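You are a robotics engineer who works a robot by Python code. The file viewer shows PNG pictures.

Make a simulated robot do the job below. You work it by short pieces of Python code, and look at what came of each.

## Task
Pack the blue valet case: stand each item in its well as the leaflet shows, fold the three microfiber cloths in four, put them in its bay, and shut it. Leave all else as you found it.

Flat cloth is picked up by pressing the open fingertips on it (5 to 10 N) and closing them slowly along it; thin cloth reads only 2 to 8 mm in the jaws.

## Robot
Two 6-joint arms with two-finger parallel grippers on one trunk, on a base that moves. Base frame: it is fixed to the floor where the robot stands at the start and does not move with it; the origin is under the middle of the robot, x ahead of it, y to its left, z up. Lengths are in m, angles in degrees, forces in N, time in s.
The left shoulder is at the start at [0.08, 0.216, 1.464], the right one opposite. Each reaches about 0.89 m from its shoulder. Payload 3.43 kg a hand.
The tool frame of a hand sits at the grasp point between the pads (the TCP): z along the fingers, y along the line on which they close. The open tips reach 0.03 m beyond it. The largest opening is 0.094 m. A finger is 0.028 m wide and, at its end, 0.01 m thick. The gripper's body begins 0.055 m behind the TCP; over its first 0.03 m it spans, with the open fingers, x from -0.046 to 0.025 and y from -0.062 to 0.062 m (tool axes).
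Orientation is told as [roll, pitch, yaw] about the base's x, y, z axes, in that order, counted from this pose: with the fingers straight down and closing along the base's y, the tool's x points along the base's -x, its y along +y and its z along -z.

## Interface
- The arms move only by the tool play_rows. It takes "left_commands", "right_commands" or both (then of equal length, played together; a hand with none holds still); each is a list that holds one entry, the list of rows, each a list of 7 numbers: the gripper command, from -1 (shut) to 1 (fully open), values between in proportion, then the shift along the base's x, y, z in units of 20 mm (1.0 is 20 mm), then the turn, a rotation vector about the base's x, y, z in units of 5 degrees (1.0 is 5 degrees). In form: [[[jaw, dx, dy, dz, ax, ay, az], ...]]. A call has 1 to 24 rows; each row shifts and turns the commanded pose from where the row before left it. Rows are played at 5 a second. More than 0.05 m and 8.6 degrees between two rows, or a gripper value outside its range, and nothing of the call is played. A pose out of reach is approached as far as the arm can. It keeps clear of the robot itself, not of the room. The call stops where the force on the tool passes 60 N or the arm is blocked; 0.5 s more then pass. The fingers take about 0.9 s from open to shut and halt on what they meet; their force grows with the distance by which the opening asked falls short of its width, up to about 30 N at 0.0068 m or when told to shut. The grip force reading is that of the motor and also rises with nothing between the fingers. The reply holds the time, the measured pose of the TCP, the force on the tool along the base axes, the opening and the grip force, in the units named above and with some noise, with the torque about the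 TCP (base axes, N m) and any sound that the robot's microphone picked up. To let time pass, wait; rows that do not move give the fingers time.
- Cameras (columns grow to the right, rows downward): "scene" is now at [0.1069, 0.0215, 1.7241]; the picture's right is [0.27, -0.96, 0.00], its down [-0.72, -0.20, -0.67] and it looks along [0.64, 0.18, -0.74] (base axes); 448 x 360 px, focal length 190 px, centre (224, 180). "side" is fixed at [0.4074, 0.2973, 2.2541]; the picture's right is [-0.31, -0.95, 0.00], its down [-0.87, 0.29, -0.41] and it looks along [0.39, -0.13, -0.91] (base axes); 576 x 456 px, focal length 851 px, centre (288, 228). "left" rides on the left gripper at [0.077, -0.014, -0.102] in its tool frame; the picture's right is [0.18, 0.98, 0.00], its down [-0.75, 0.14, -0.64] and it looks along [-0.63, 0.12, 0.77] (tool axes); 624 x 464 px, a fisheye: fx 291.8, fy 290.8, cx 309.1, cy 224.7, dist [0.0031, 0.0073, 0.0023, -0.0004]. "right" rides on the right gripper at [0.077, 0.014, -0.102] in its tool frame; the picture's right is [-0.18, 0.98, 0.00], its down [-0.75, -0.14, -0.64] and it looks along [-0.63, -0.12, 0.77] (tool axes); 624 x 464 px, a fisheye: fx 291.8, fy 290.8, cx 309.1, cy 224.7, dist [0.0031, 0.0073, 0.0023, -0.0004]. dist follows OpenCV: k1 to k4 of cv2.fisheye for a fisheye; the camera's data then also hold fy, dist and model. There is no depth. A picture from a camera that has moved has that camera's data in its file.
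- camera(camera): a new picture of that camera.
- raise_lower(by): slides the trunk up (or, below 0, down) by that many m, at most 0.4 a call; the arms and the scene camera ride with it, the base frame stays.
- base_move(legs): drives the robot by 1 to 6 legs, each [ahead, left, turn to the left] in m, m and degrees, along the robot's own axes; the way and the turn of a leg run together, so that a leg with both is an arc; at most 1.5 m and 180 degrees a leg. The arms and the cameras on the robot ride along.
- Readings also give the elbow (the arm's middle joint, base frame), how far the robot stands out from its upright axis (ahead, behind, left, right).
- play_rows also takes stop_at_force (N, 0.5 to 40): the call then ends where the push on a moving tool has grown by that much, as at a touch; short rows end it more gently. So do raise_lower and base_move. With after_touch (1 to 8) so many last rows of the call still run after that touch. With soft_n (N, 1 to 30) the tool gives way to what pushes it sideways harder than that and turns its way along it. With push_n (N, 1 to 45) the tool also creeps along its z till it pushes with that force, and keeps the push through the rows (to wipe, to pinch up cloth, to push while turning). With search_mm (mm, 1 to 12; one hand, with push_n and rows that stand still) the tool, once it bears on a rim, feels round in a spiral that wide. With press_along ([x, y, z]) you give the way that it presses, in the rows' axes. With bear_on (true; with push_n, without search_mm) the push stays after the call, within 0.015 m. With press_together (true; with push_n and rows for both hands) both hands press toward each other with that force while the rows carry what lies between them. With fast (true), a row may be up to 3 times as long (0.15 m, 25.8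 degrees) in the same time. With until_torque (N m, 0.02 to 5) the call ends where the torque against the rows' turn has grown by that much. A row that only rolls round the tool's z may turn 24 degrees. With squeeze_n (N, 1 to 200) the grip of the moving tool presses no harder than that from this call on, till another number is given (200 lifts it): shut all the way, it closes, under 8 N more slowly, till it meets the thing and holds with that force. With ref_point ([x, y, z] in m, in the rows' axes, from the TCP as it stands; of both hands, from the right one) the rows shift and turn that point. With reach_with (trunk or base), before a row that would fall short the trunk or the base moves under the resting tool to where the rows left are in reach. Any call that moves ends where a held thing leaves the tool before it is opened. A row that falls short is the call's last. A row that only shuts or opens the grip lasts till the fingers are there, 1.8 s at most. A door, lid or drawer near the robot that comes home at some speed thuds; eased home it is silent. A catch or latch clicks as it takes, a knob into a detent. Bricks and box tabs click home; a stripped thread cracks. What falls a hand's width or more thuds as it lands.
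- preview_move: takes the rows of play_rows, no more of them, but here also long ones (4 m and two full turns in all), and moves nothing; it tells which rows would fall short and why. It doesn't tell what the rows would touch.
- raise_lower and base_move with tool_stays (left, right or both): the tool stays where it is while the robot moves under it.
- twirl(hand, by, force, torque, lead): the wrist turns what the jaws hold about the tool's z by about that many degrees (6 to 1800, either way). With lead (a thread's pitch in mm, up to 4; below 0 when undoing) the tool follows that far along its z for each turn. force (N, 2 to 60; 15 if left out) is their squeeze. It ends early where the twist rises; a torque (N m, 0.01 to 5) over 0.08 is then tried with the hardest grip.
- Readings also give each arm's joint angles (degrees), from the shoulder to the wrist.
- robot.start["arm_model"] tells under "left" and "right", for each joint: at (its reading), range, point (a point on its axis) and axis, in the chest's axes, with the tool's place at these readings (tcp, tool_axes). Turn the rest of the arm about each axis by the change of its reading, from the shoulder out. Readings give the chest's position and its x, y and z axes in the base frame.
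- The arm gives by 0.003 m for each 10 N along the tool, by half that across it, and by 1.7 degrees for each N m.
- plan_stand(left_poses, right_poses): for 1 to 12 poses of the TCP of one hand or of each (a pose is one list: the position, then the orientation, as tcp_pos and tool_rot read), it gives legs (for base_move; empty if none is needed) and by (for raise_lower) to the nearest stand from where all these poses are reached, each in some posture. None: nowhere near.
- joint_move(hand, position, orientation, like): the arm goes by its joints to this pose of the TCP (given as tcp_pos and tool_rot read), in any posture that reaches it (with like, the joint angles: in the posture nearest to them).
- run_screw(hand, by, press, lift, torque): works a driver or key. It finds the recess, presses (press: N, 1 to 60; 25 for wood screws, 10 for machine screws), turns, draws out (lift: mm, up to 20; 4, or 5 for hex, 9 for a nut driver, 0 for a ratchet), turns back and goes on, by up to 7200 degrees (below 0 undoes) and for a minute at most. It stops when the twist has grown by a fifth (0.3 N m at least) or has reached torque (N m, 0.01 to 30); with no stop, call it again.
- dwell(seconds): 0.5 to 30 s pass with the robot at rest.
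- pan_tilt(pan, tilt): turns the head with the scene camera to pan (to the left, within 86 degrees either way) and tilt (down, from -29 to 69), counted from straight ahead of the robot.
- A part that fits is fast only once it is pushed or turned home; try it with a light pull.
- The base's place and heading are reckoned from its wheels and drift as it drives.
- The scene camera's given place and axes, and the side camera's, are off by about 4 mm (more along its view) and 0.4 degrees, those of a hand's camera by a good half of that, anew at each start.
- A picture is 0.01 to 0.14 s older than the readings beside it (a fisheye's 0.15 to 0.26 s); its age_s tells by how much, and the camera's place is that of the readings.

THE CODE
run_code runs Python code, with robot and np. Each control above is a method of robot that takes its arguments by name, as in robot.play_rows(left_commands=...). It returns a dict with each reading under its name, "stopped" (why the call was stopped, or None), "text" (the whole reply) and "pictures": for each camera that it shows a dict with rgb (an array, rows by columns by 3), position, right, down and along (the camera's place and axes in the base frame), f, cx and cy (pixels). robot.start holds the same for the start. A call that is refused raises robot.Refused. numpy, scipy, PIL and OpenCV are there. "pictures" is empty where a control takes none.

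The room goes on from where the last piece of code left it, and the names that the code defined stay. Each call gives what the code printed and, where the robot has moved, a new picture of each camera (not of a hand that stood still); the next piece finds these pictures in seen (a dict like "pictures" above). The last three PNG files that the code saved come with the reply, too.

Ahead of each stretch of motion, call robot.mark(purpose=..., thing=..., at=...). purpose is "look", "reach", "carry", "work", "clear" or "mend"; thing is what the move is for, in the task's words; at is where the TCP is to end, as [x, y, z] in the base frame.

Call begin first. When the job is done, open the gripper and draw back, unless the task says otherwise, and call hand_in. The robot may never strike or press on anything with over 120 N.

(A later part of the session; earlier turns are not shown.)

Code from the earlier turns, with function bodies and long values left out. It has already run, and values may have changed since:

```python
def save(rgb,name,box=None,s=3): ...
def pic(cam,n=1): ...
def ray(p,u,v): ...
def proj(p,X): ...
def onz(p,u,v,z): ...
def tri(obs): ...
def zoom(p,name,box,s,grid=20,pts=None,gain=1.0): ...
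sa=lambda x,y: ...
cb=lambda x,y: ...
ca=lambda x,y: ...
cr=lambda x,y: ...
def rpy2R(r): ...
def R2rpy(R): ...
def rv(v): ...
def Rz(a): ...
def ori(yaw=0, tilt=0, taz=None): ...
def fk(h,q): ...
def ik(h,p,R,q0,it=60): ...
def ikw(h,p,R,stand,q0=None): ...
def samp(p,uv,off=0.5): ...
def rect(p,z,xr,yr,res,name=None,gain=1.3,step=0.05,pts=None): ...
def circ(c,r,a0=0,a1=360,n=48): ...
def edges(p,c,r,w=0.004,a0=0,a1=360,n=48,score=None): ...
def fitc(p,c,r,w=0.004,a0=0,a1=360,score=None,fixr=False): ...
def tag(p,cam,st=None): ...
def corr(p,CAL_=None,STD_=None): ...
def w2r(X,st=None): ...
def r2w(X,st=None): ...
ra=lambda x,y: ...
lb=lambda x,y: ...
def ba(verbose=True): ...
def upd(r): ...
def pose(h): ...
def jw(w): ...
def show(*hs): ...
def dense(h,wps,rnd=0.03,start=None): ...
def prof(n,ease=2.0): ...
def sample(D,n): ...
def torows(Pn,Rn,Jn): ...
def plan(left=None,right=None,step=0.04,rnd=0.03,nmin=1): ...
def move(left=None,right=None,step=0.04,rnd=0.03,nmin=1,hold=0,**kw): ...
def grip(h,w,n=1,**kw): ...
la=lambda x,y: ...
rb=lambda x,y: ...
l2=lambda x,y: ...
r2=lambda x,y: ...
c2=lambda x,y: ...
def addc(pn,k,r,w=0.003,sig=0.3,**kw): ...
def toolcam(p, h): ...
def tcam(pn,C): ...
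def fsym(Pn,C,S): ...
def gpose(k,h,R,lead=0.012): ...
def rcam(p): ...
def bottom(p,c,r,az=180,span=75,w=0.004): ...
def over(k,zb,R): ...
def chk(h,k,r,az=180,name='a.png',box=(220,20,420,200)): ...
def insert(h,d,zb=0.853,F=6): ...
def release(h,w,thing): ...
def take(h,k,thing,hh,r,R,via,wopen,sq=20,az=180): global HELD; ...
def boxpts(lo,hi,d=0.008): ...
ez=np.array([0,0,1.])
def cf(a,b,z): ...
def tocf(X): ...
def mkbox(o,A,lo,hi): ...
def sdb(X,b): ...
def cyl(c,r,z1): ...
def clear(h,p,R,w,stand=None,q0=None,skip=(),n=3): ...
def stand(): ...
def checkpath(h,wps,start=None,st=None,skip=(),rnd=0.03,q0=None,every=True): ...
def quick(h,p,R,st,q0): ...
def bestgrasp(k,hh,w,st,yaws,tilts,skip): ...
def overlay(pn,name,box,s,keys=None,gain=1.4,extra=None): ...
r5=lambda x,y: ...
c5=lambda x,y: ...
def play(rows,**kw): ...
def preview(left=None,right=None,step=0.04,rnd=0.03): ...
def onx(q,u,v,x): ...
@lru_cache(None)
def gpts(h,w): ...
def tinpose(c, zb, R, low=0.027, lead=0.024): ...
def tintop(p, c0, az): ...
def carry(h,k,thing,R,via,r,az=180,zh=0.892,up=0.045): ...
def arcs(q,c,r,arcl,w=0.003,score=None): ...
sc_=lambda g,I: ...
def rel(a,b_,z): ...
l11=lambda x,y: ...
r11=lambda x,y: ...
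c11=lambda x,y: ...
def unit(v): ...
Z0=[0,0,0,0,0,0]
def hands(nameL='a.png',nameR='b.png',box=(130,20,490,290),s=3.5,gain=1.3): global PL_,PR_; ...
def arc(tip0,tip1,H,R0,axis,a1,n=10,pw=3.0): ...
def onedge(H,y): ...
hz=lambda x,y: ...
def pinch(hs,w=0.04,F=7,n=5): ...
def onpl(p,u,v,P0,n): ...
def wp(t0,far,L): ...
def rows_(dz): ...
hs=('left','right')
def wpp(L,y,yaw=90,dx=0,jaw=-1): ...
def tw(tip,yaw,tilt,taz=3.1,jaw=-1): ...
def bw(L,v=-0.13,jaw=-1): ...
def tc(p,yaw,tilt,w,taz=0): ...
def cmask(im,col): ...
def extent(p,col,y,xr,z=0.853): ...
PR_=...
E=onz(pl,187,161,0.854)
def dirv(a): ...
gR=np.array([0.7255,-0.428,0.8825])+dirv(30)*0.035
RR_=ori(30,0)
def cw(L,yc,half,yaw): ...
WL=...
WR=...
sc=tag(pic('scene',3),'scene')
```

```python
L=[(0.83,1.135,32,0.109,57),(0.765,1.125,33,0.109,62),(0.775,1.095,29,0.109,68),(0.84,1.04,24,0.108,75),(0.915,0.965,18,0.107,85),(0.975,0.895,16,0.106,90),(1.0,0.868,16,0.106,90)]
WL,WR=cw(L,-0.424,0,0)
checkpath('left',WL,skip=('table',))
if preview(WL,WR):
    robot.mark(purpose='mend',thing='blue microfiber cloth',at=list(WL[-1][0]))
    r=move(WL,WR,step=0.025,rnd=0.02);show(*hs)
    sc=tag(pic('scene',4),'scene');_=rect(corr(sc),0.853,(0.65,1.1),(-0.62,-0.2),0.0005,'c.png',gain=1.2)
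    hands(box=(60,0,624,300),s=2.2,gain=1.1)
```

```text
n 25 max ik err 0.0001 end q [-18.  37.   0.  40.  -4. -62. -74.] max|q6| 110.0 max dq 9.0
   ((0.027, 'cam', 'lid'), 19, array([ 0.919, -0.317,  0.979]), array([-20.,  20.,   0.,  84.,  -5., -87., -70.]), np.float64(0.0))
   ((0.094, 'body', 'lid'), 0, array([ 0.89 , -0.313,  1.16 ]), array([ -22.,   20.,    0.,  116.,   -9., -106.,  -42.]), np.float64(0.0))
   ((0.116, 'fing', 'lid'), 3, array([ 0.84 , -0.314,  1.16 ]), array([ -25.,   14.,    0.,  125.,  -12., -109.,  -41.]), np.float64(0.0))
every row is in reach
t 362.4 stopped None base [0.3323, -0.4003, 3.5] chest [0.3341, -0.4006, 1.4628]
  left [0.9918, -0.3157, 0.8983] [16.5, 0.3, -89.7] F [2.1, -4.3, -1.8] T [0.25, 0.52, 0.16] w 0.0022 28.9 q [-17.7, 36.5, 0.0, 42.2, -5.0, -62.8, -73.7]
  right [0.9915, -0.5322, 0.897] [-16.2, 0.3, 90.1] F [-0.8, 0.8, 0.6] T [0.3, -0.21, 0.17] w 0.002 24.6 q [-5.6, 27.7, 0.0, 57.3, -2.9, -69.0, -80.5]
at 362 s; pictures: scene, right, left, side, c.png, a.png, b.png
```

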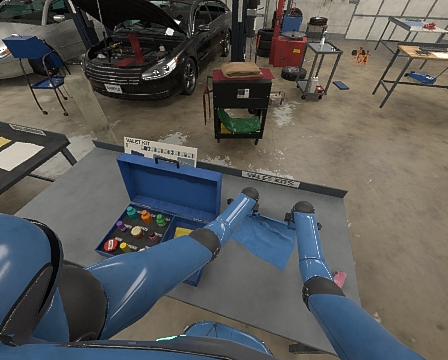

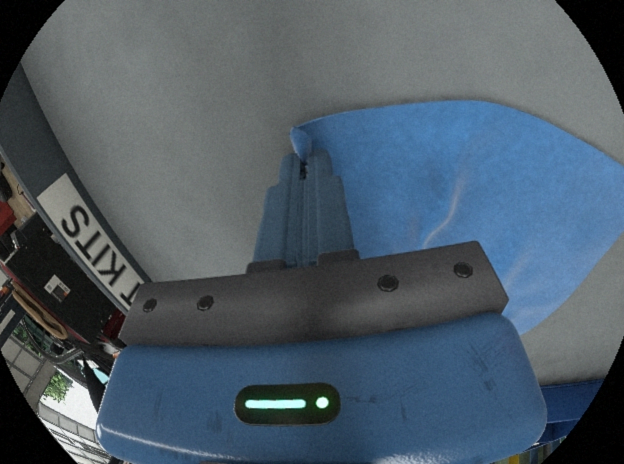

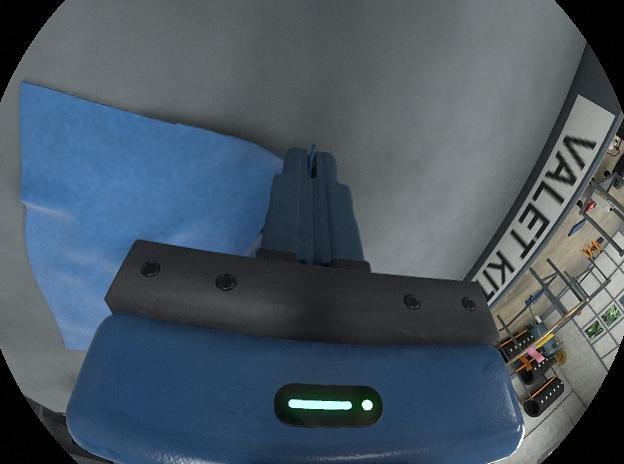

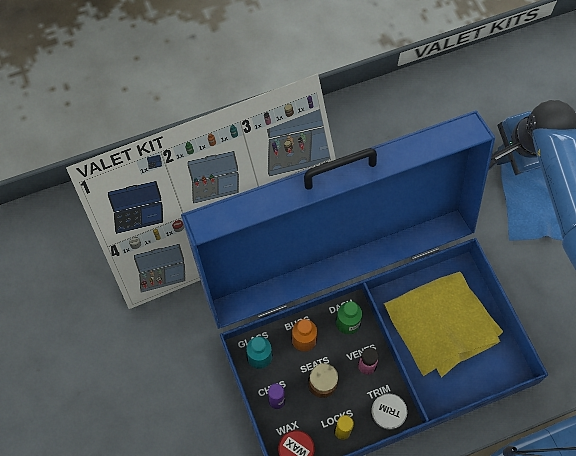

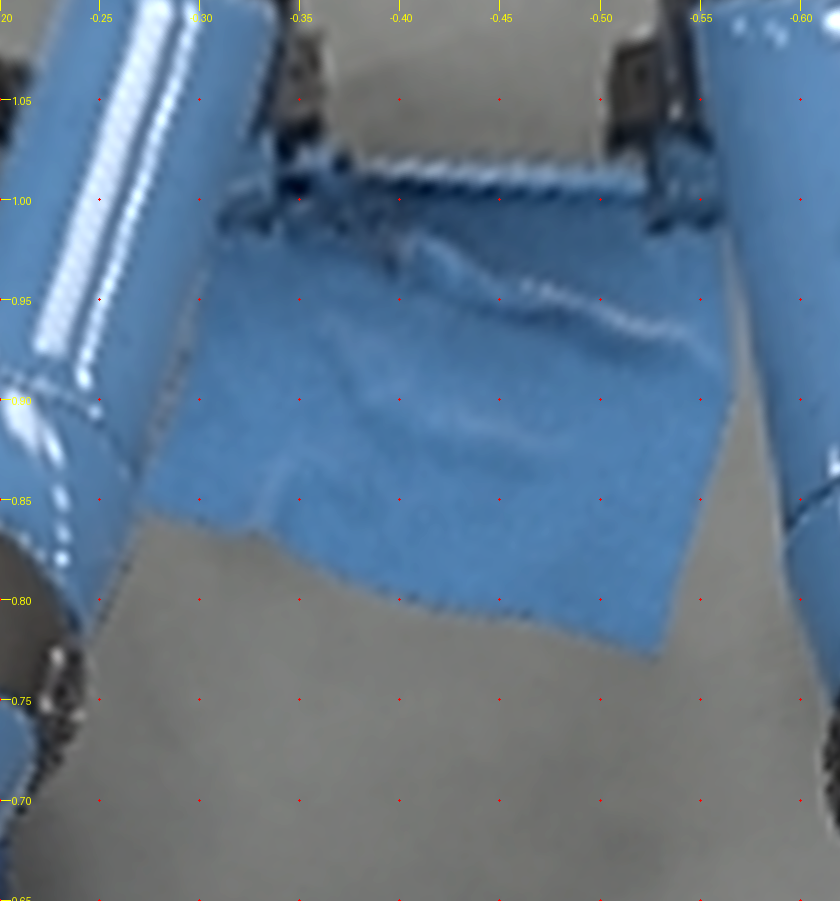

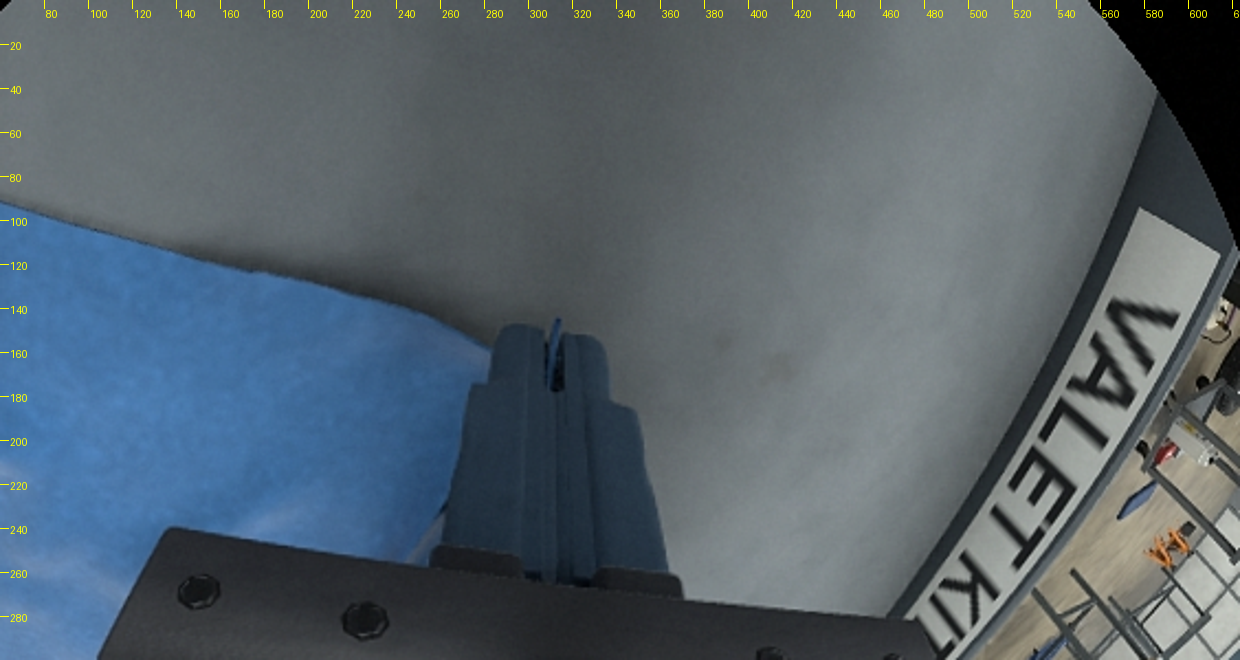

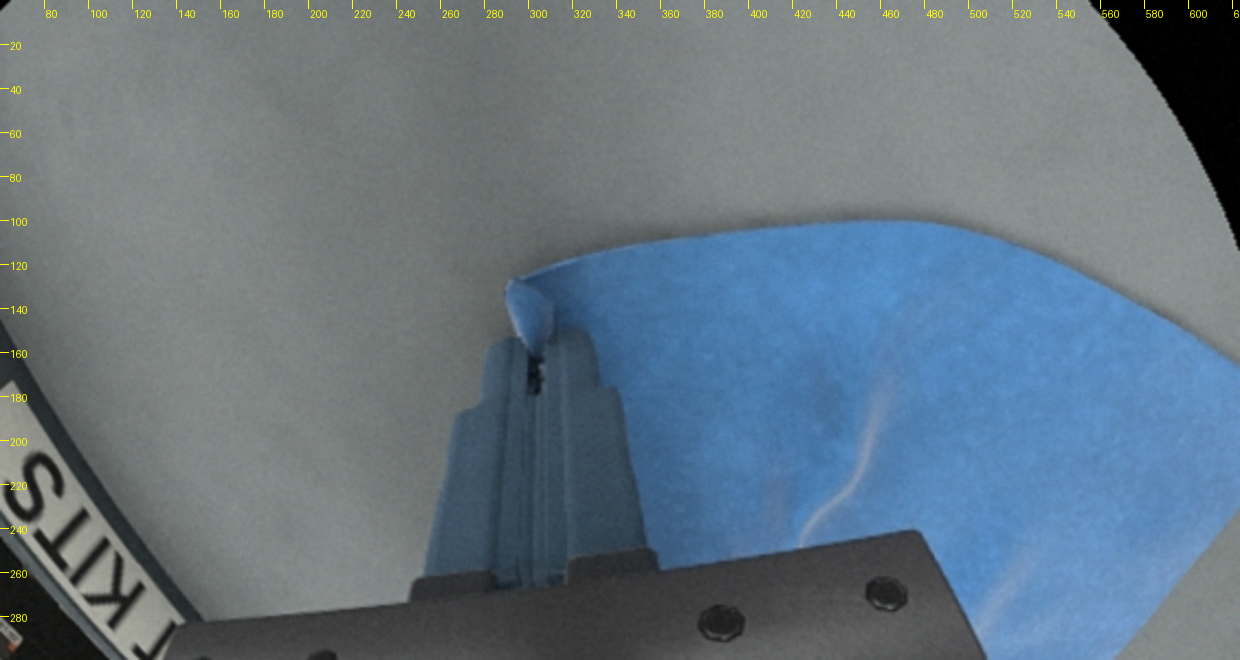

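```python
tl,Rl=pose('left');tr,Rr=pose('right')
WL=[(tl+[0.016,0,0.002],Rl,jw(0.024)),(tl+[0.024,0,0.02],Rl,jw(0.03)),(tl+[0.0,-0.003,0.07],ori(-80,14,0),jw(0.04)),tc((0.91,-0.325,0.985),-45,8,0.045)]
WR=[(tr+[0.016,0,0.002],Rr,jw(0.024)),(tr+[0.024,0,0.02],Rr,jw(0.03)),(tr+[0.0,0,0.07],ori(90,14,0),jw(0.04)),tc((0.89,-0.535,0.985),78,8,0.045)]
checkpath('left',WL,skip=('table',),rnd=0.008)
if preview(WL,WR,rnd=0.008):
    robot.mark(purpose='clear',thing='blue microfiber cloth',at=list(WL[-1][0]))
    play({h:[[jw(0.02)]+Z0] for h in hs})
    r=move(WL,WR,step=0.025,rnd=0.008);show(*hs)
    sc=tag(pic('scene',4),'scene');_=rect(corr(sc),0.853,(0.70,1.15),(-0.62,-0.2),0.0005,'c.png',gain=1.2)
    hands(box=(0,0,624,300),s=2,gain=1.2)
```

```text
n 14 max ik err 0.0002 end q [-20.  25.   0.  79.  -2. -96. -29.] max|q6| 96.0 max dq 10.0
   ((0.029, 'cam', 'lid'), 0, array([ 0.992, -0.316,  0.898]), array([-18.,  37.,   0.,  42.,  -5., -63., -74.]), np.float64(0.0))
   ((0.081, 'body', 'lid'), 14, array([ 0.91 , -0.325,  0.985]), array([-20.,  25.,   0.,  79.,  -2., -96., -29.]), np.float64(0.0))
every row is in reach
t 366.3 stopped None base [0.3323, -0.4003, 3.5] chest [0.3343, -0.4006, 1.4628]
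  left [0.9099, -0.3252, 0.985] [5.3, -5.8, -45.0] F [0.9, 0.6, -2.4] T [0.08, 0.22, -0.03] w 0.044 0.0 q [-20.0, 24.5, 0.0, 79.3, -1.9, -96.2, -28.5]
  right [0.8902, -0.5349, 0.9849] [-7.6, -1.7, 77.8] F [1.6, -0.5, -0.8] T [-0.01, 0.08, 0.02] w 0.044 0.1 q [-6.5, 15.0, 0.0, 93.5, -1.3, -100.9, -68.1]
at 366 s; pictures: scene, right, left, side, c.png, a.png, b.png
```

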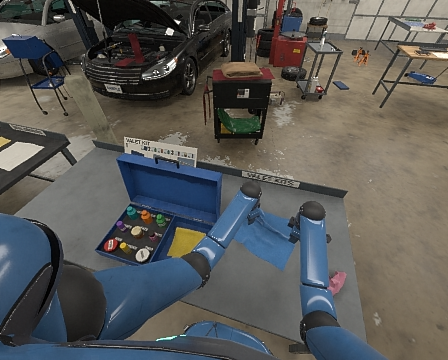

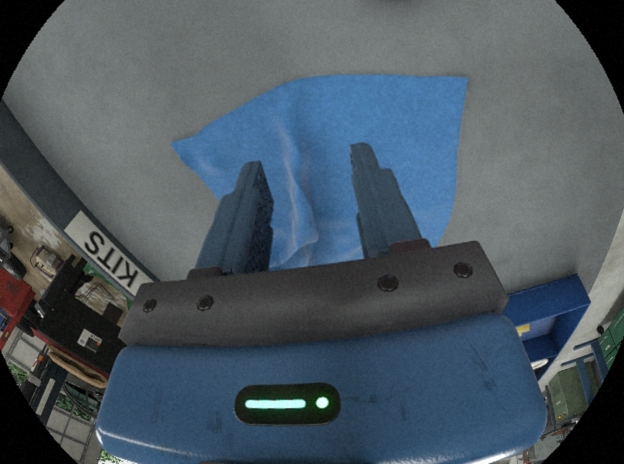

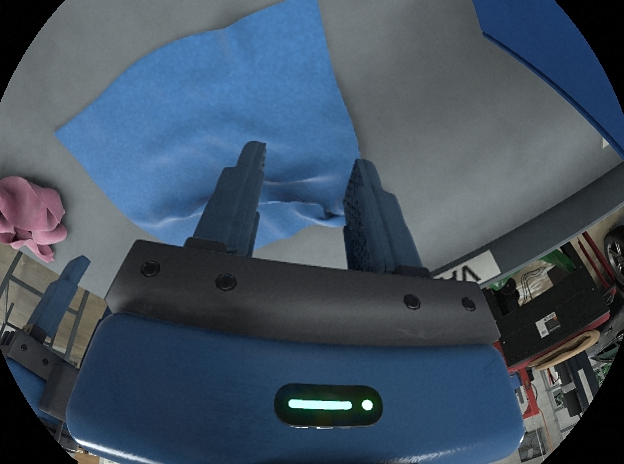

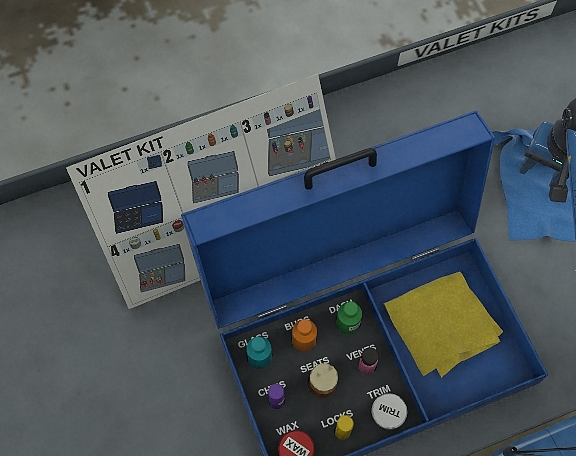

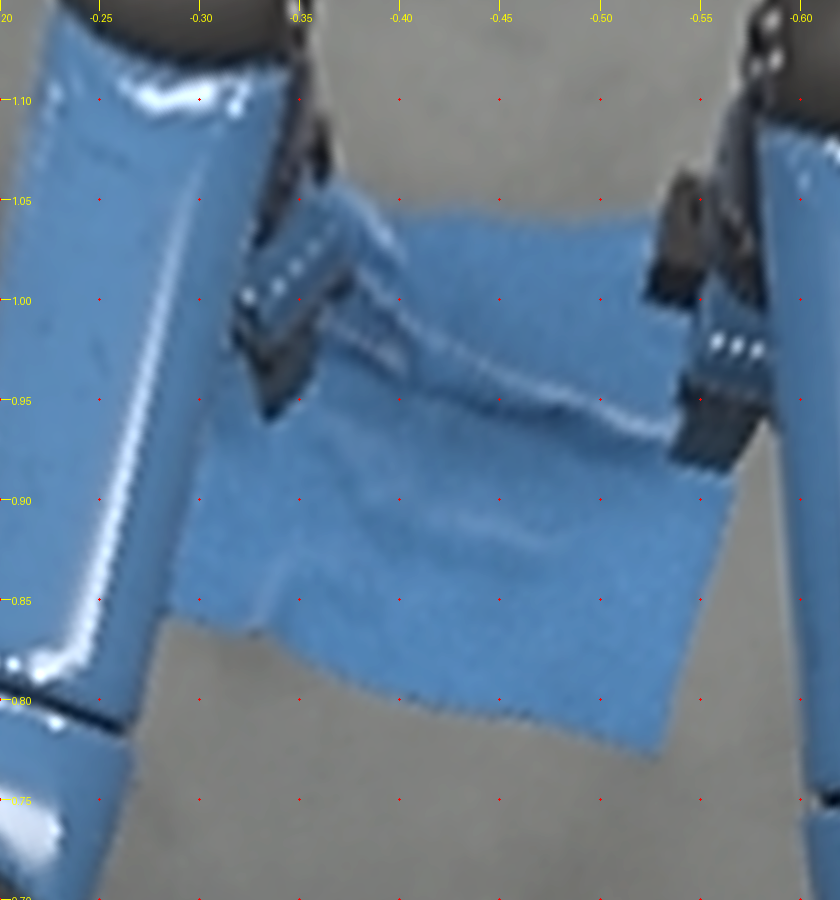

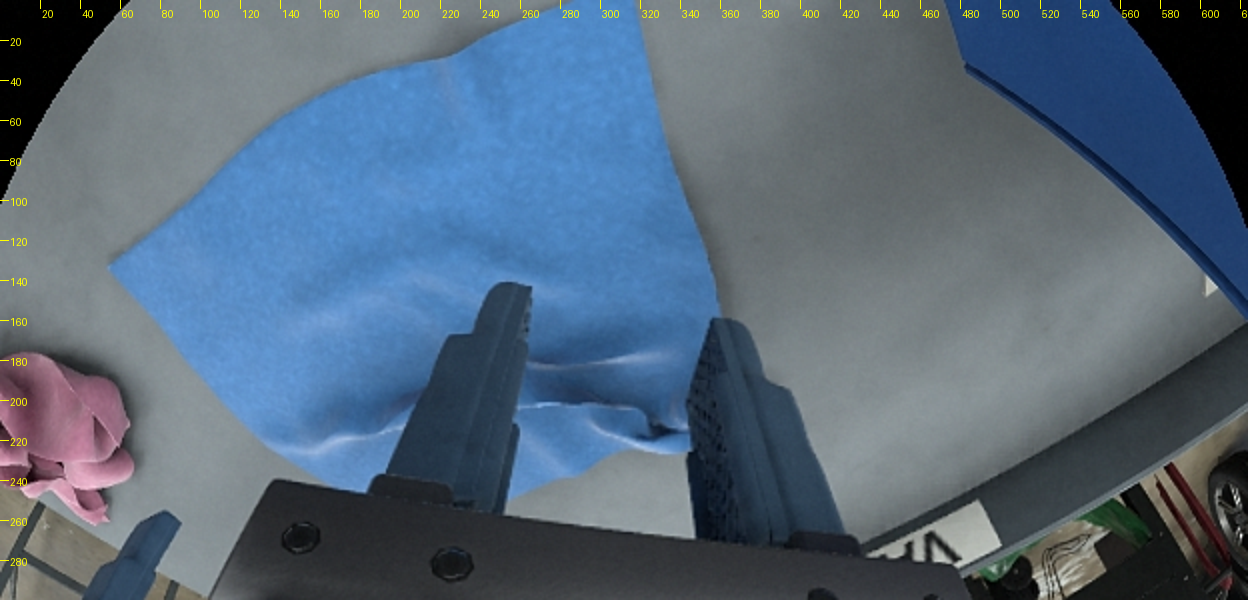

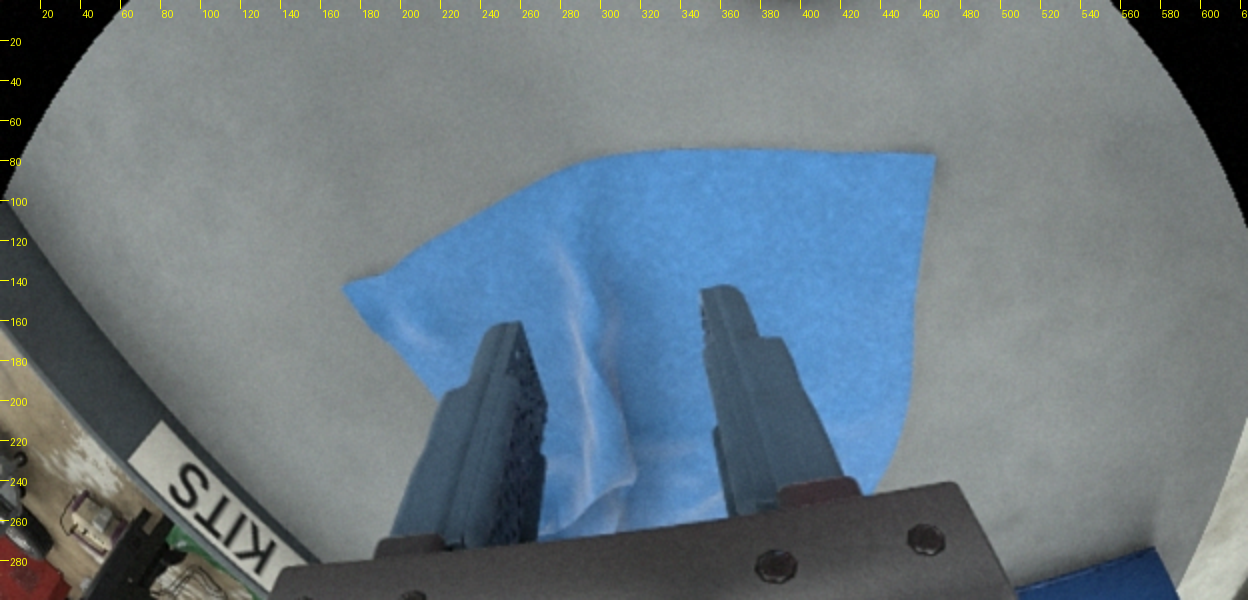

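```python
psd=tag(pic('side',5),'side');zoom(psd,'a.png',(480,105,576,250),8,grid=10,gain=1.3)
PL_=tag(pic('left',5),'left');zoom(PL_,'b.png',(230,140,390,260),7,grid=10,gain=1.3)
p=corr(PR_);pl=corr(PL_)
a=rect(pl,0.854,(0.74,1.12),(-0.62,-0.24),0.0004,'c.png',step=0.02,gain=1.2)
print('NR',onz(p,467,78,0.853),'FR',onz(p,171,143,0.853),'NL',onz(corr(psd),508,239,0.853))
```

```text
NR [ 0.7726 -0.5296  0.853 ] FR [ 1.0479 -0.5635  0.853 ] NL [ 0.8516 -0.266   0.853 ]
at 366 s; pictures: a.png, b.png, c.png
```

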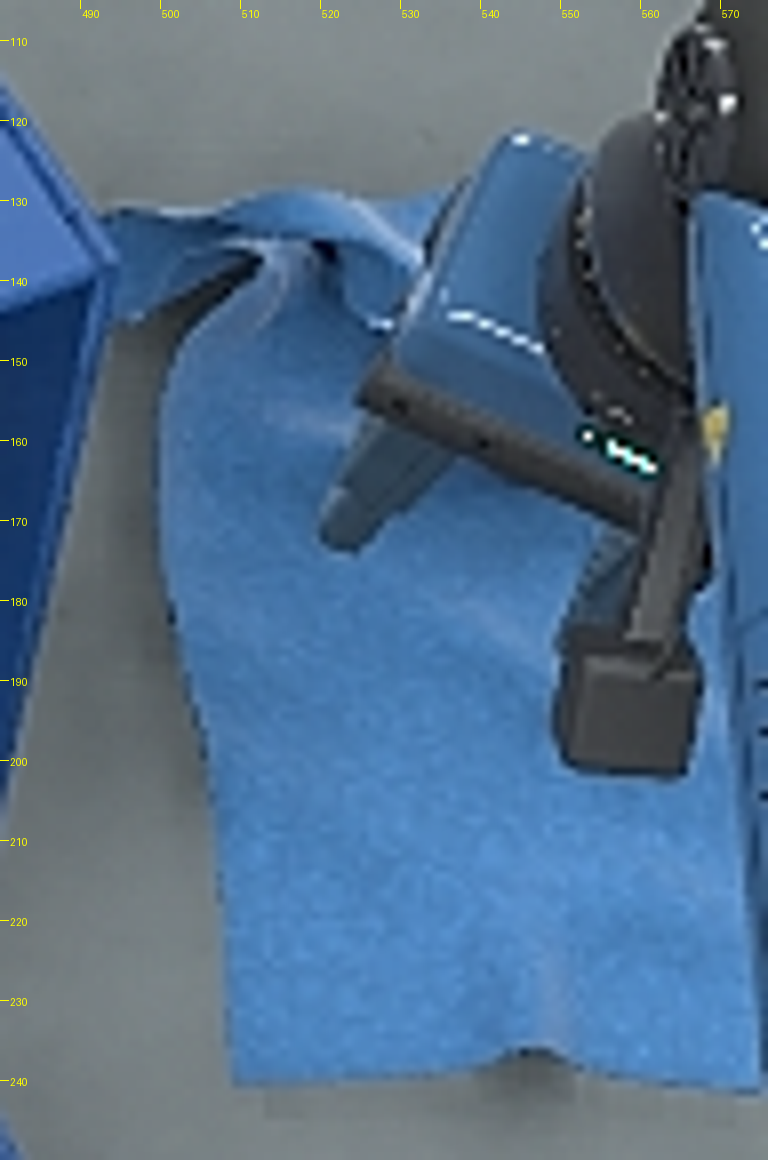

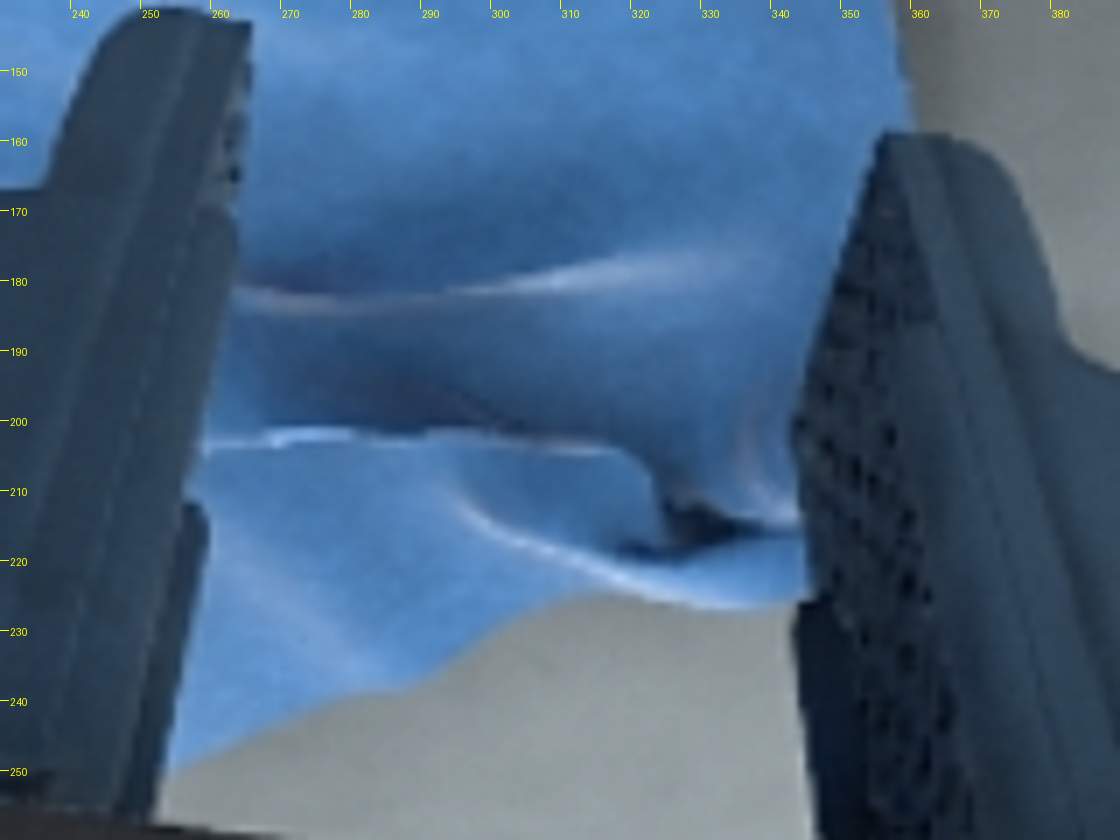

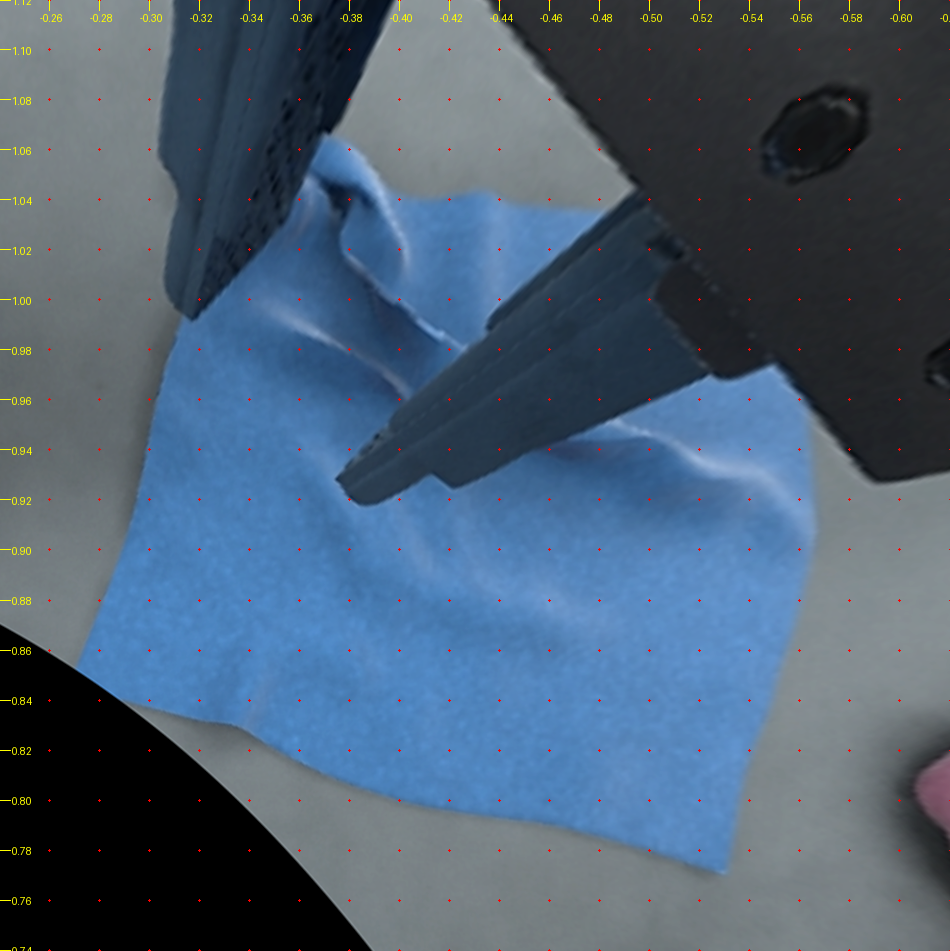

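```python
NL=np.array([0.852,-0.265,0.8825]);NR=np.array([0.774,-0.528,0.8825])
gL=NL+dirv(-62)*0.034;gR=NR+dirv(31)*0.034;RL=ori(-62,0);RR_=ori(31,0)
WL=[(gL+ez*0.035,RL,jw(0.042))];WR=[(gR+ez*0.035,RR_,jw(0.042))]
checkpath('left',WL+[(gL,RL,jw(0.042))],skip=('table',))
if preview(WL,WR):
    robot.mark(purpose='reach',thing='blue microfiber cloth',at=list(gL))
    r=move(WL,WR,step=0.03);show(*hs);hands(box=(130,20,490,290),s=3,gain=1.2)
    _=rect(rcam(PL_),0.854,(0.80,0.94),(-0.38,-0.24),0.0002,'a.png',step=0.02,gain=1.2,pts=[gL])
    _=rect(rcam(PR_),0.854,(0.74,0.88),(-0.58,-0.44),0.0002,'b.png',step=0.02,gain=1.2,pts=[gR])
```

```text
n 6 max ik err 0.0002 end q [-17.  21.   0.  66.  -0. -87. -48.] max|q6| 96.0 max dq 6.0
   ((0.05, 'cam', 'lid'), 6, array([ 0.868, -0.295,  0.882]), array([-17.,  21.,   0.,  66.,  -0., -87., -48.]), np.float64(0.0))
   ((0.07, 'body', 'lid'), 2, array([ 0.893, -0.313,  0.958]), array([-19.,  23.,   0.,  77.,  -1., -95., -36.]), np.float64(0.0))
every row is in reach
t 368.8 stopped None base [0.3323, -0.4003, 3.5] chest [0.3341, -0.4007, 1.4628]
  left [0.8675, -0.2951, 0.9168] [-0.1, -0.1, -62.0] F [0.2, -0.2, 0.0] T [0.17, 0.08, 0.01] w 0.044 0.1 q [-17.1, 20.3, 0.0, 73.9, 0.1, -94.1, -48.3]
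  right [0.803, -0.5109, 0.9173] [-0.2, -0.1, 31.1] F [0.6, -1.2, 0.2] T [0.16, 0.01, -0.01] w 0.044 0.0 q [-11.7, 5.2, 0.0, 94.5, -0.2, -99.6, -16.1]
at 369 s; pictures: scene, right, left, side, a.png, b.png
```

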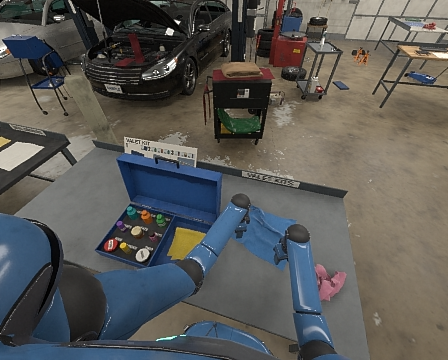

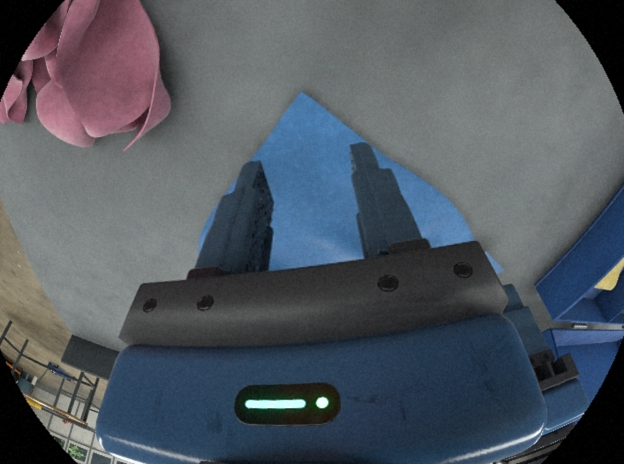

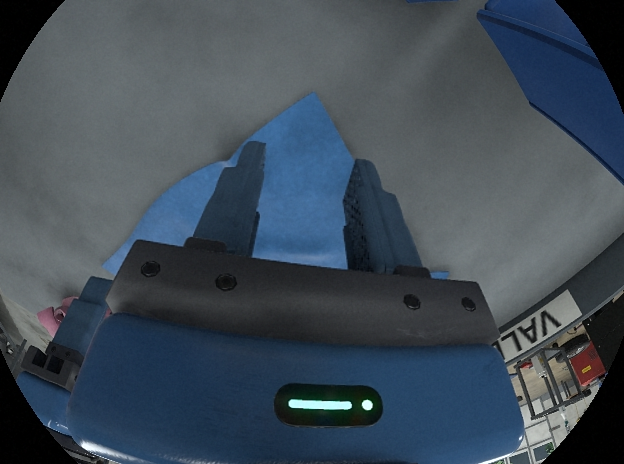

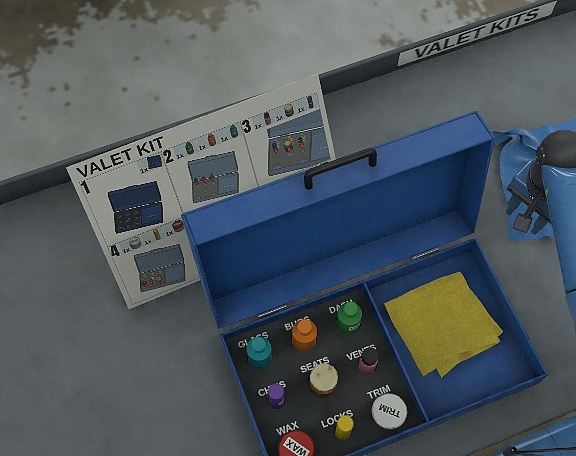

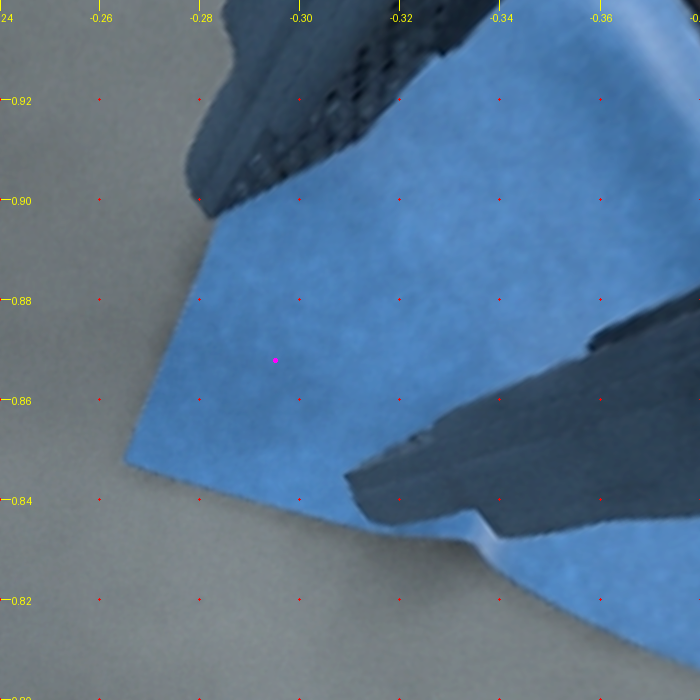

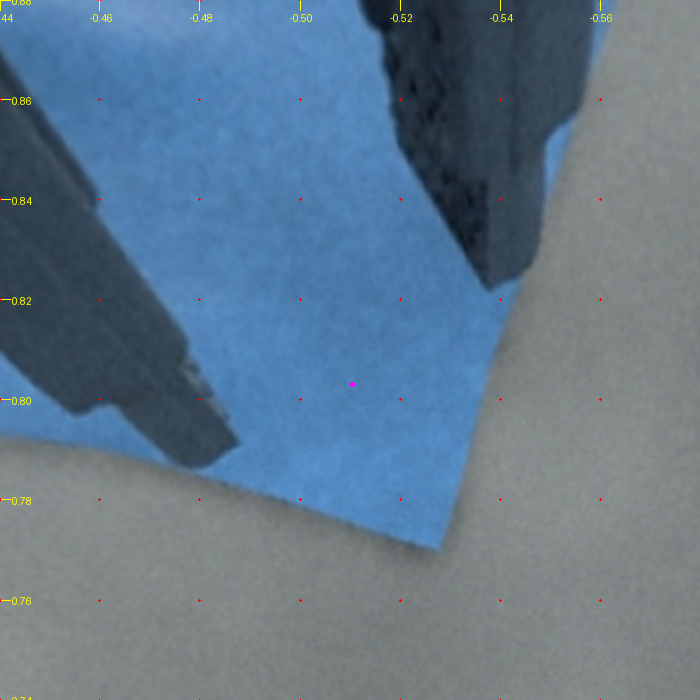

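```python
gL=np.array([0.8475,-0.265,0.882])+dirv(-62)*0.033;gR=np.array([0.770,-0.528,0.882])+dirv(31)*0.033
print(np.linalg.norm(gL-gR))
r=move([(gL+ez*0.012,RL,jw(0.042)),(gL,RL,jw(0.042))],[(gR+ez*0.012,RR_,jw(0.042)),(gR,RR_,jw(0.042))],step=0.015,rnd=0.008)
r=play({h:[[jw(0.042)]+Z0]*3 for h in hs},push_n=7);show(*hs)
r=play({h:[[jw(w)]+Z0 for w in (0.03,0.018,0.0)] for h in hs});show(*hs)
hands(box=(130,20,490,290),s=3,gain=1.2)
```

```text
0.22631380601307052
t 371.6 stopped None base [0.3323, -0.4003, 3.5] chest [0.3322, -0.4008, 1.4629]
  left [0.8629, -0.2945, 0.8809] [0.3, -0.1, -62.1] F [2.1, -0.8, 7.7] T [0.02, 0.59, 0.05] w 0.0413 0.3 q [-17.2, 20.2, 0.0, 67.3, -0.1, -87.4, -48.2]
  right [0.798, -0.5108, 0.8814] [0.1, -0.3, 31.2] F [-1.0, -1.8, 7.5] T [0.12, -0.26, 0.11] w 0.041 0.4 q [-11.6, 4.6, 0.0, 88.7, 0.2, -93.1, -16.2]
t 378.1 stopped None base [0.3323, -0.4003, 3.5] chest [0.3323, -0.4006, 1.4628]
  left [0.8626, -0.2957, 0.8809] [0.3, -0.3, -62.4] F [-0.6, -4.6, 7.6] T [0.13, 0.27, -0.03] w 0.0075 3.3 q [-17.3, 20.1, 0.0, 67.5, 0.0, -87.3, -48.4]
  right [0.7983, -0.5086, 0.8816] [0.4, -0.6, 31.1] F [-0.3, 2.5, 4.6] T [0.41, -0.37, 0.08] w 0.0025 23.6 q [-11.7, 4.6, 0.0, 88.7, 0.6, -92.9, -16.0]
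at 378 s; pictures: scene, right, left, side, a.png, b.png
```

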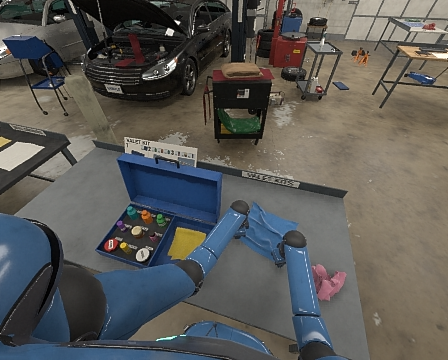

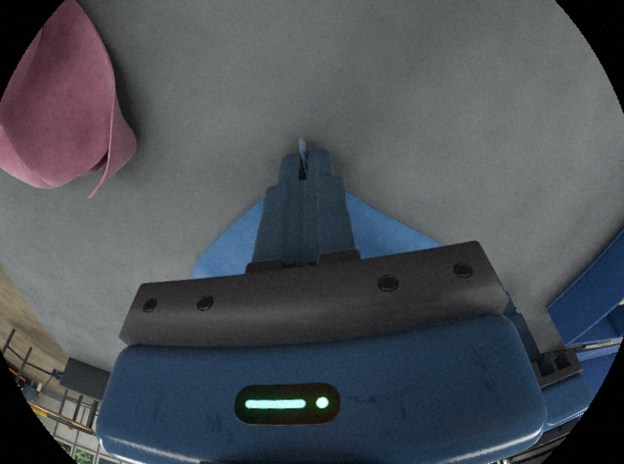

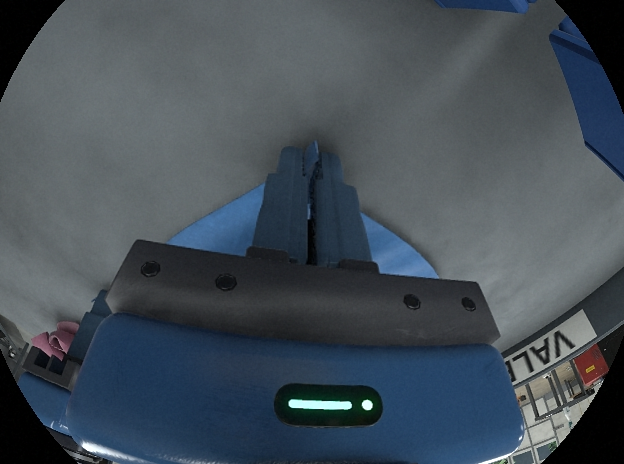

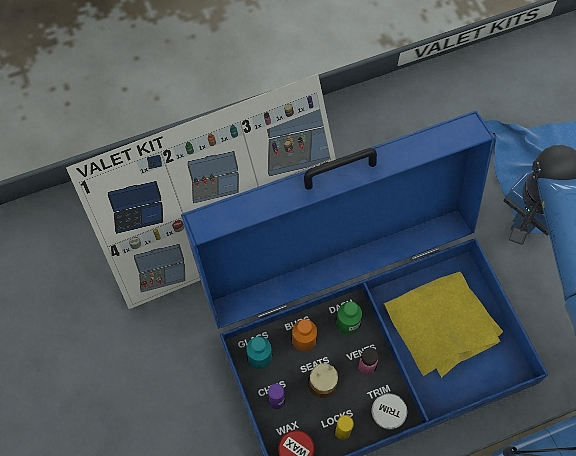

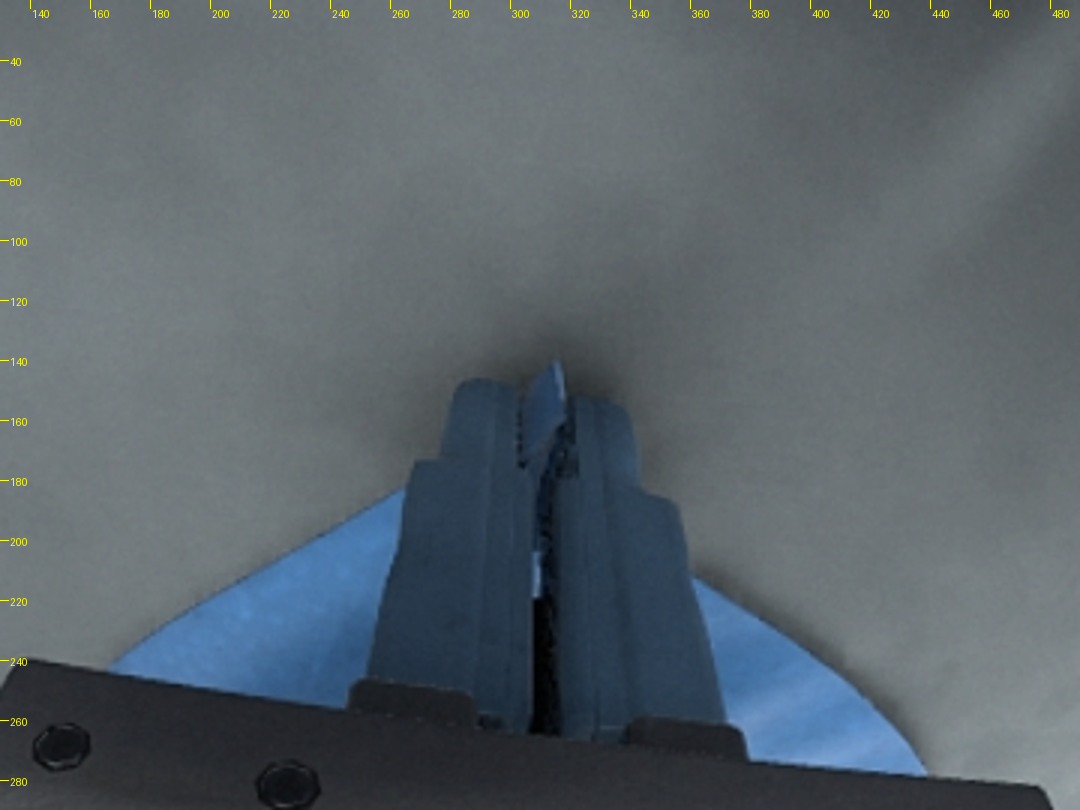

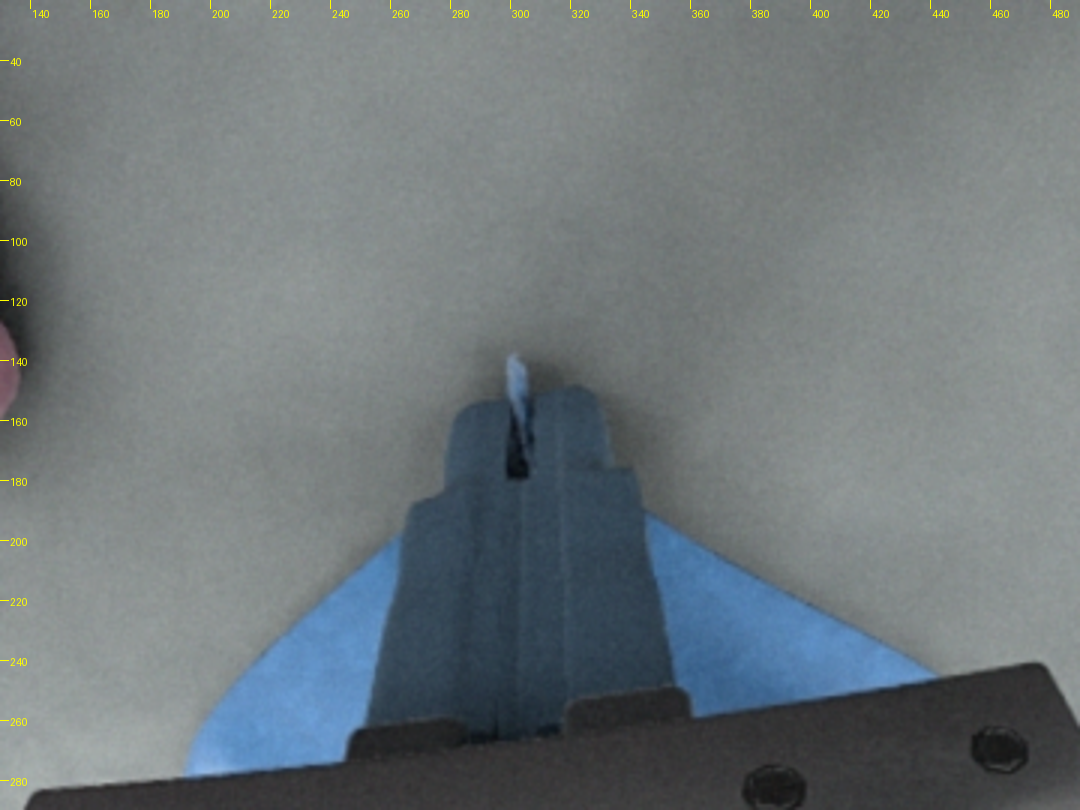

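```python
import inspect
show()
S0=tag(pic('scene',3),'scene');D0=tag(pic('side',2),'side')
zoom(S0,'s.png',(120,60,448,330),3.5,gain=1.2)
hands(box=(60,0,560,400),s=2.2)
```

```text
t 378.1 stopped None base [0.3323, -0.4003, 3.5] chest [0.3323, -0.4006, 1.4628]
  left [0.8626, -0.2957, 0.8809] [0.3, -0.3, -62.4] F [-0.6, -4.6, 7.6] T [0.13, 0.27, -0.03] w 0.0075 3.3 q [-17.3, 20.1, 0.0, 67.5, 0.0, -87.3, -48.4]
  right [0.7983, -0.5086, 0.8816] [0.4, -0.6, 31.1] F [-0.3, 2.5, 4.6] T [0.41, -0.37, 0.08] w 0.0025 23.6 q [-11.7, 4.6, 0.0, 88.7, 0.6, -92.9, -16.0]
at 378 s; pictures: s.png, a.png, b.png
```

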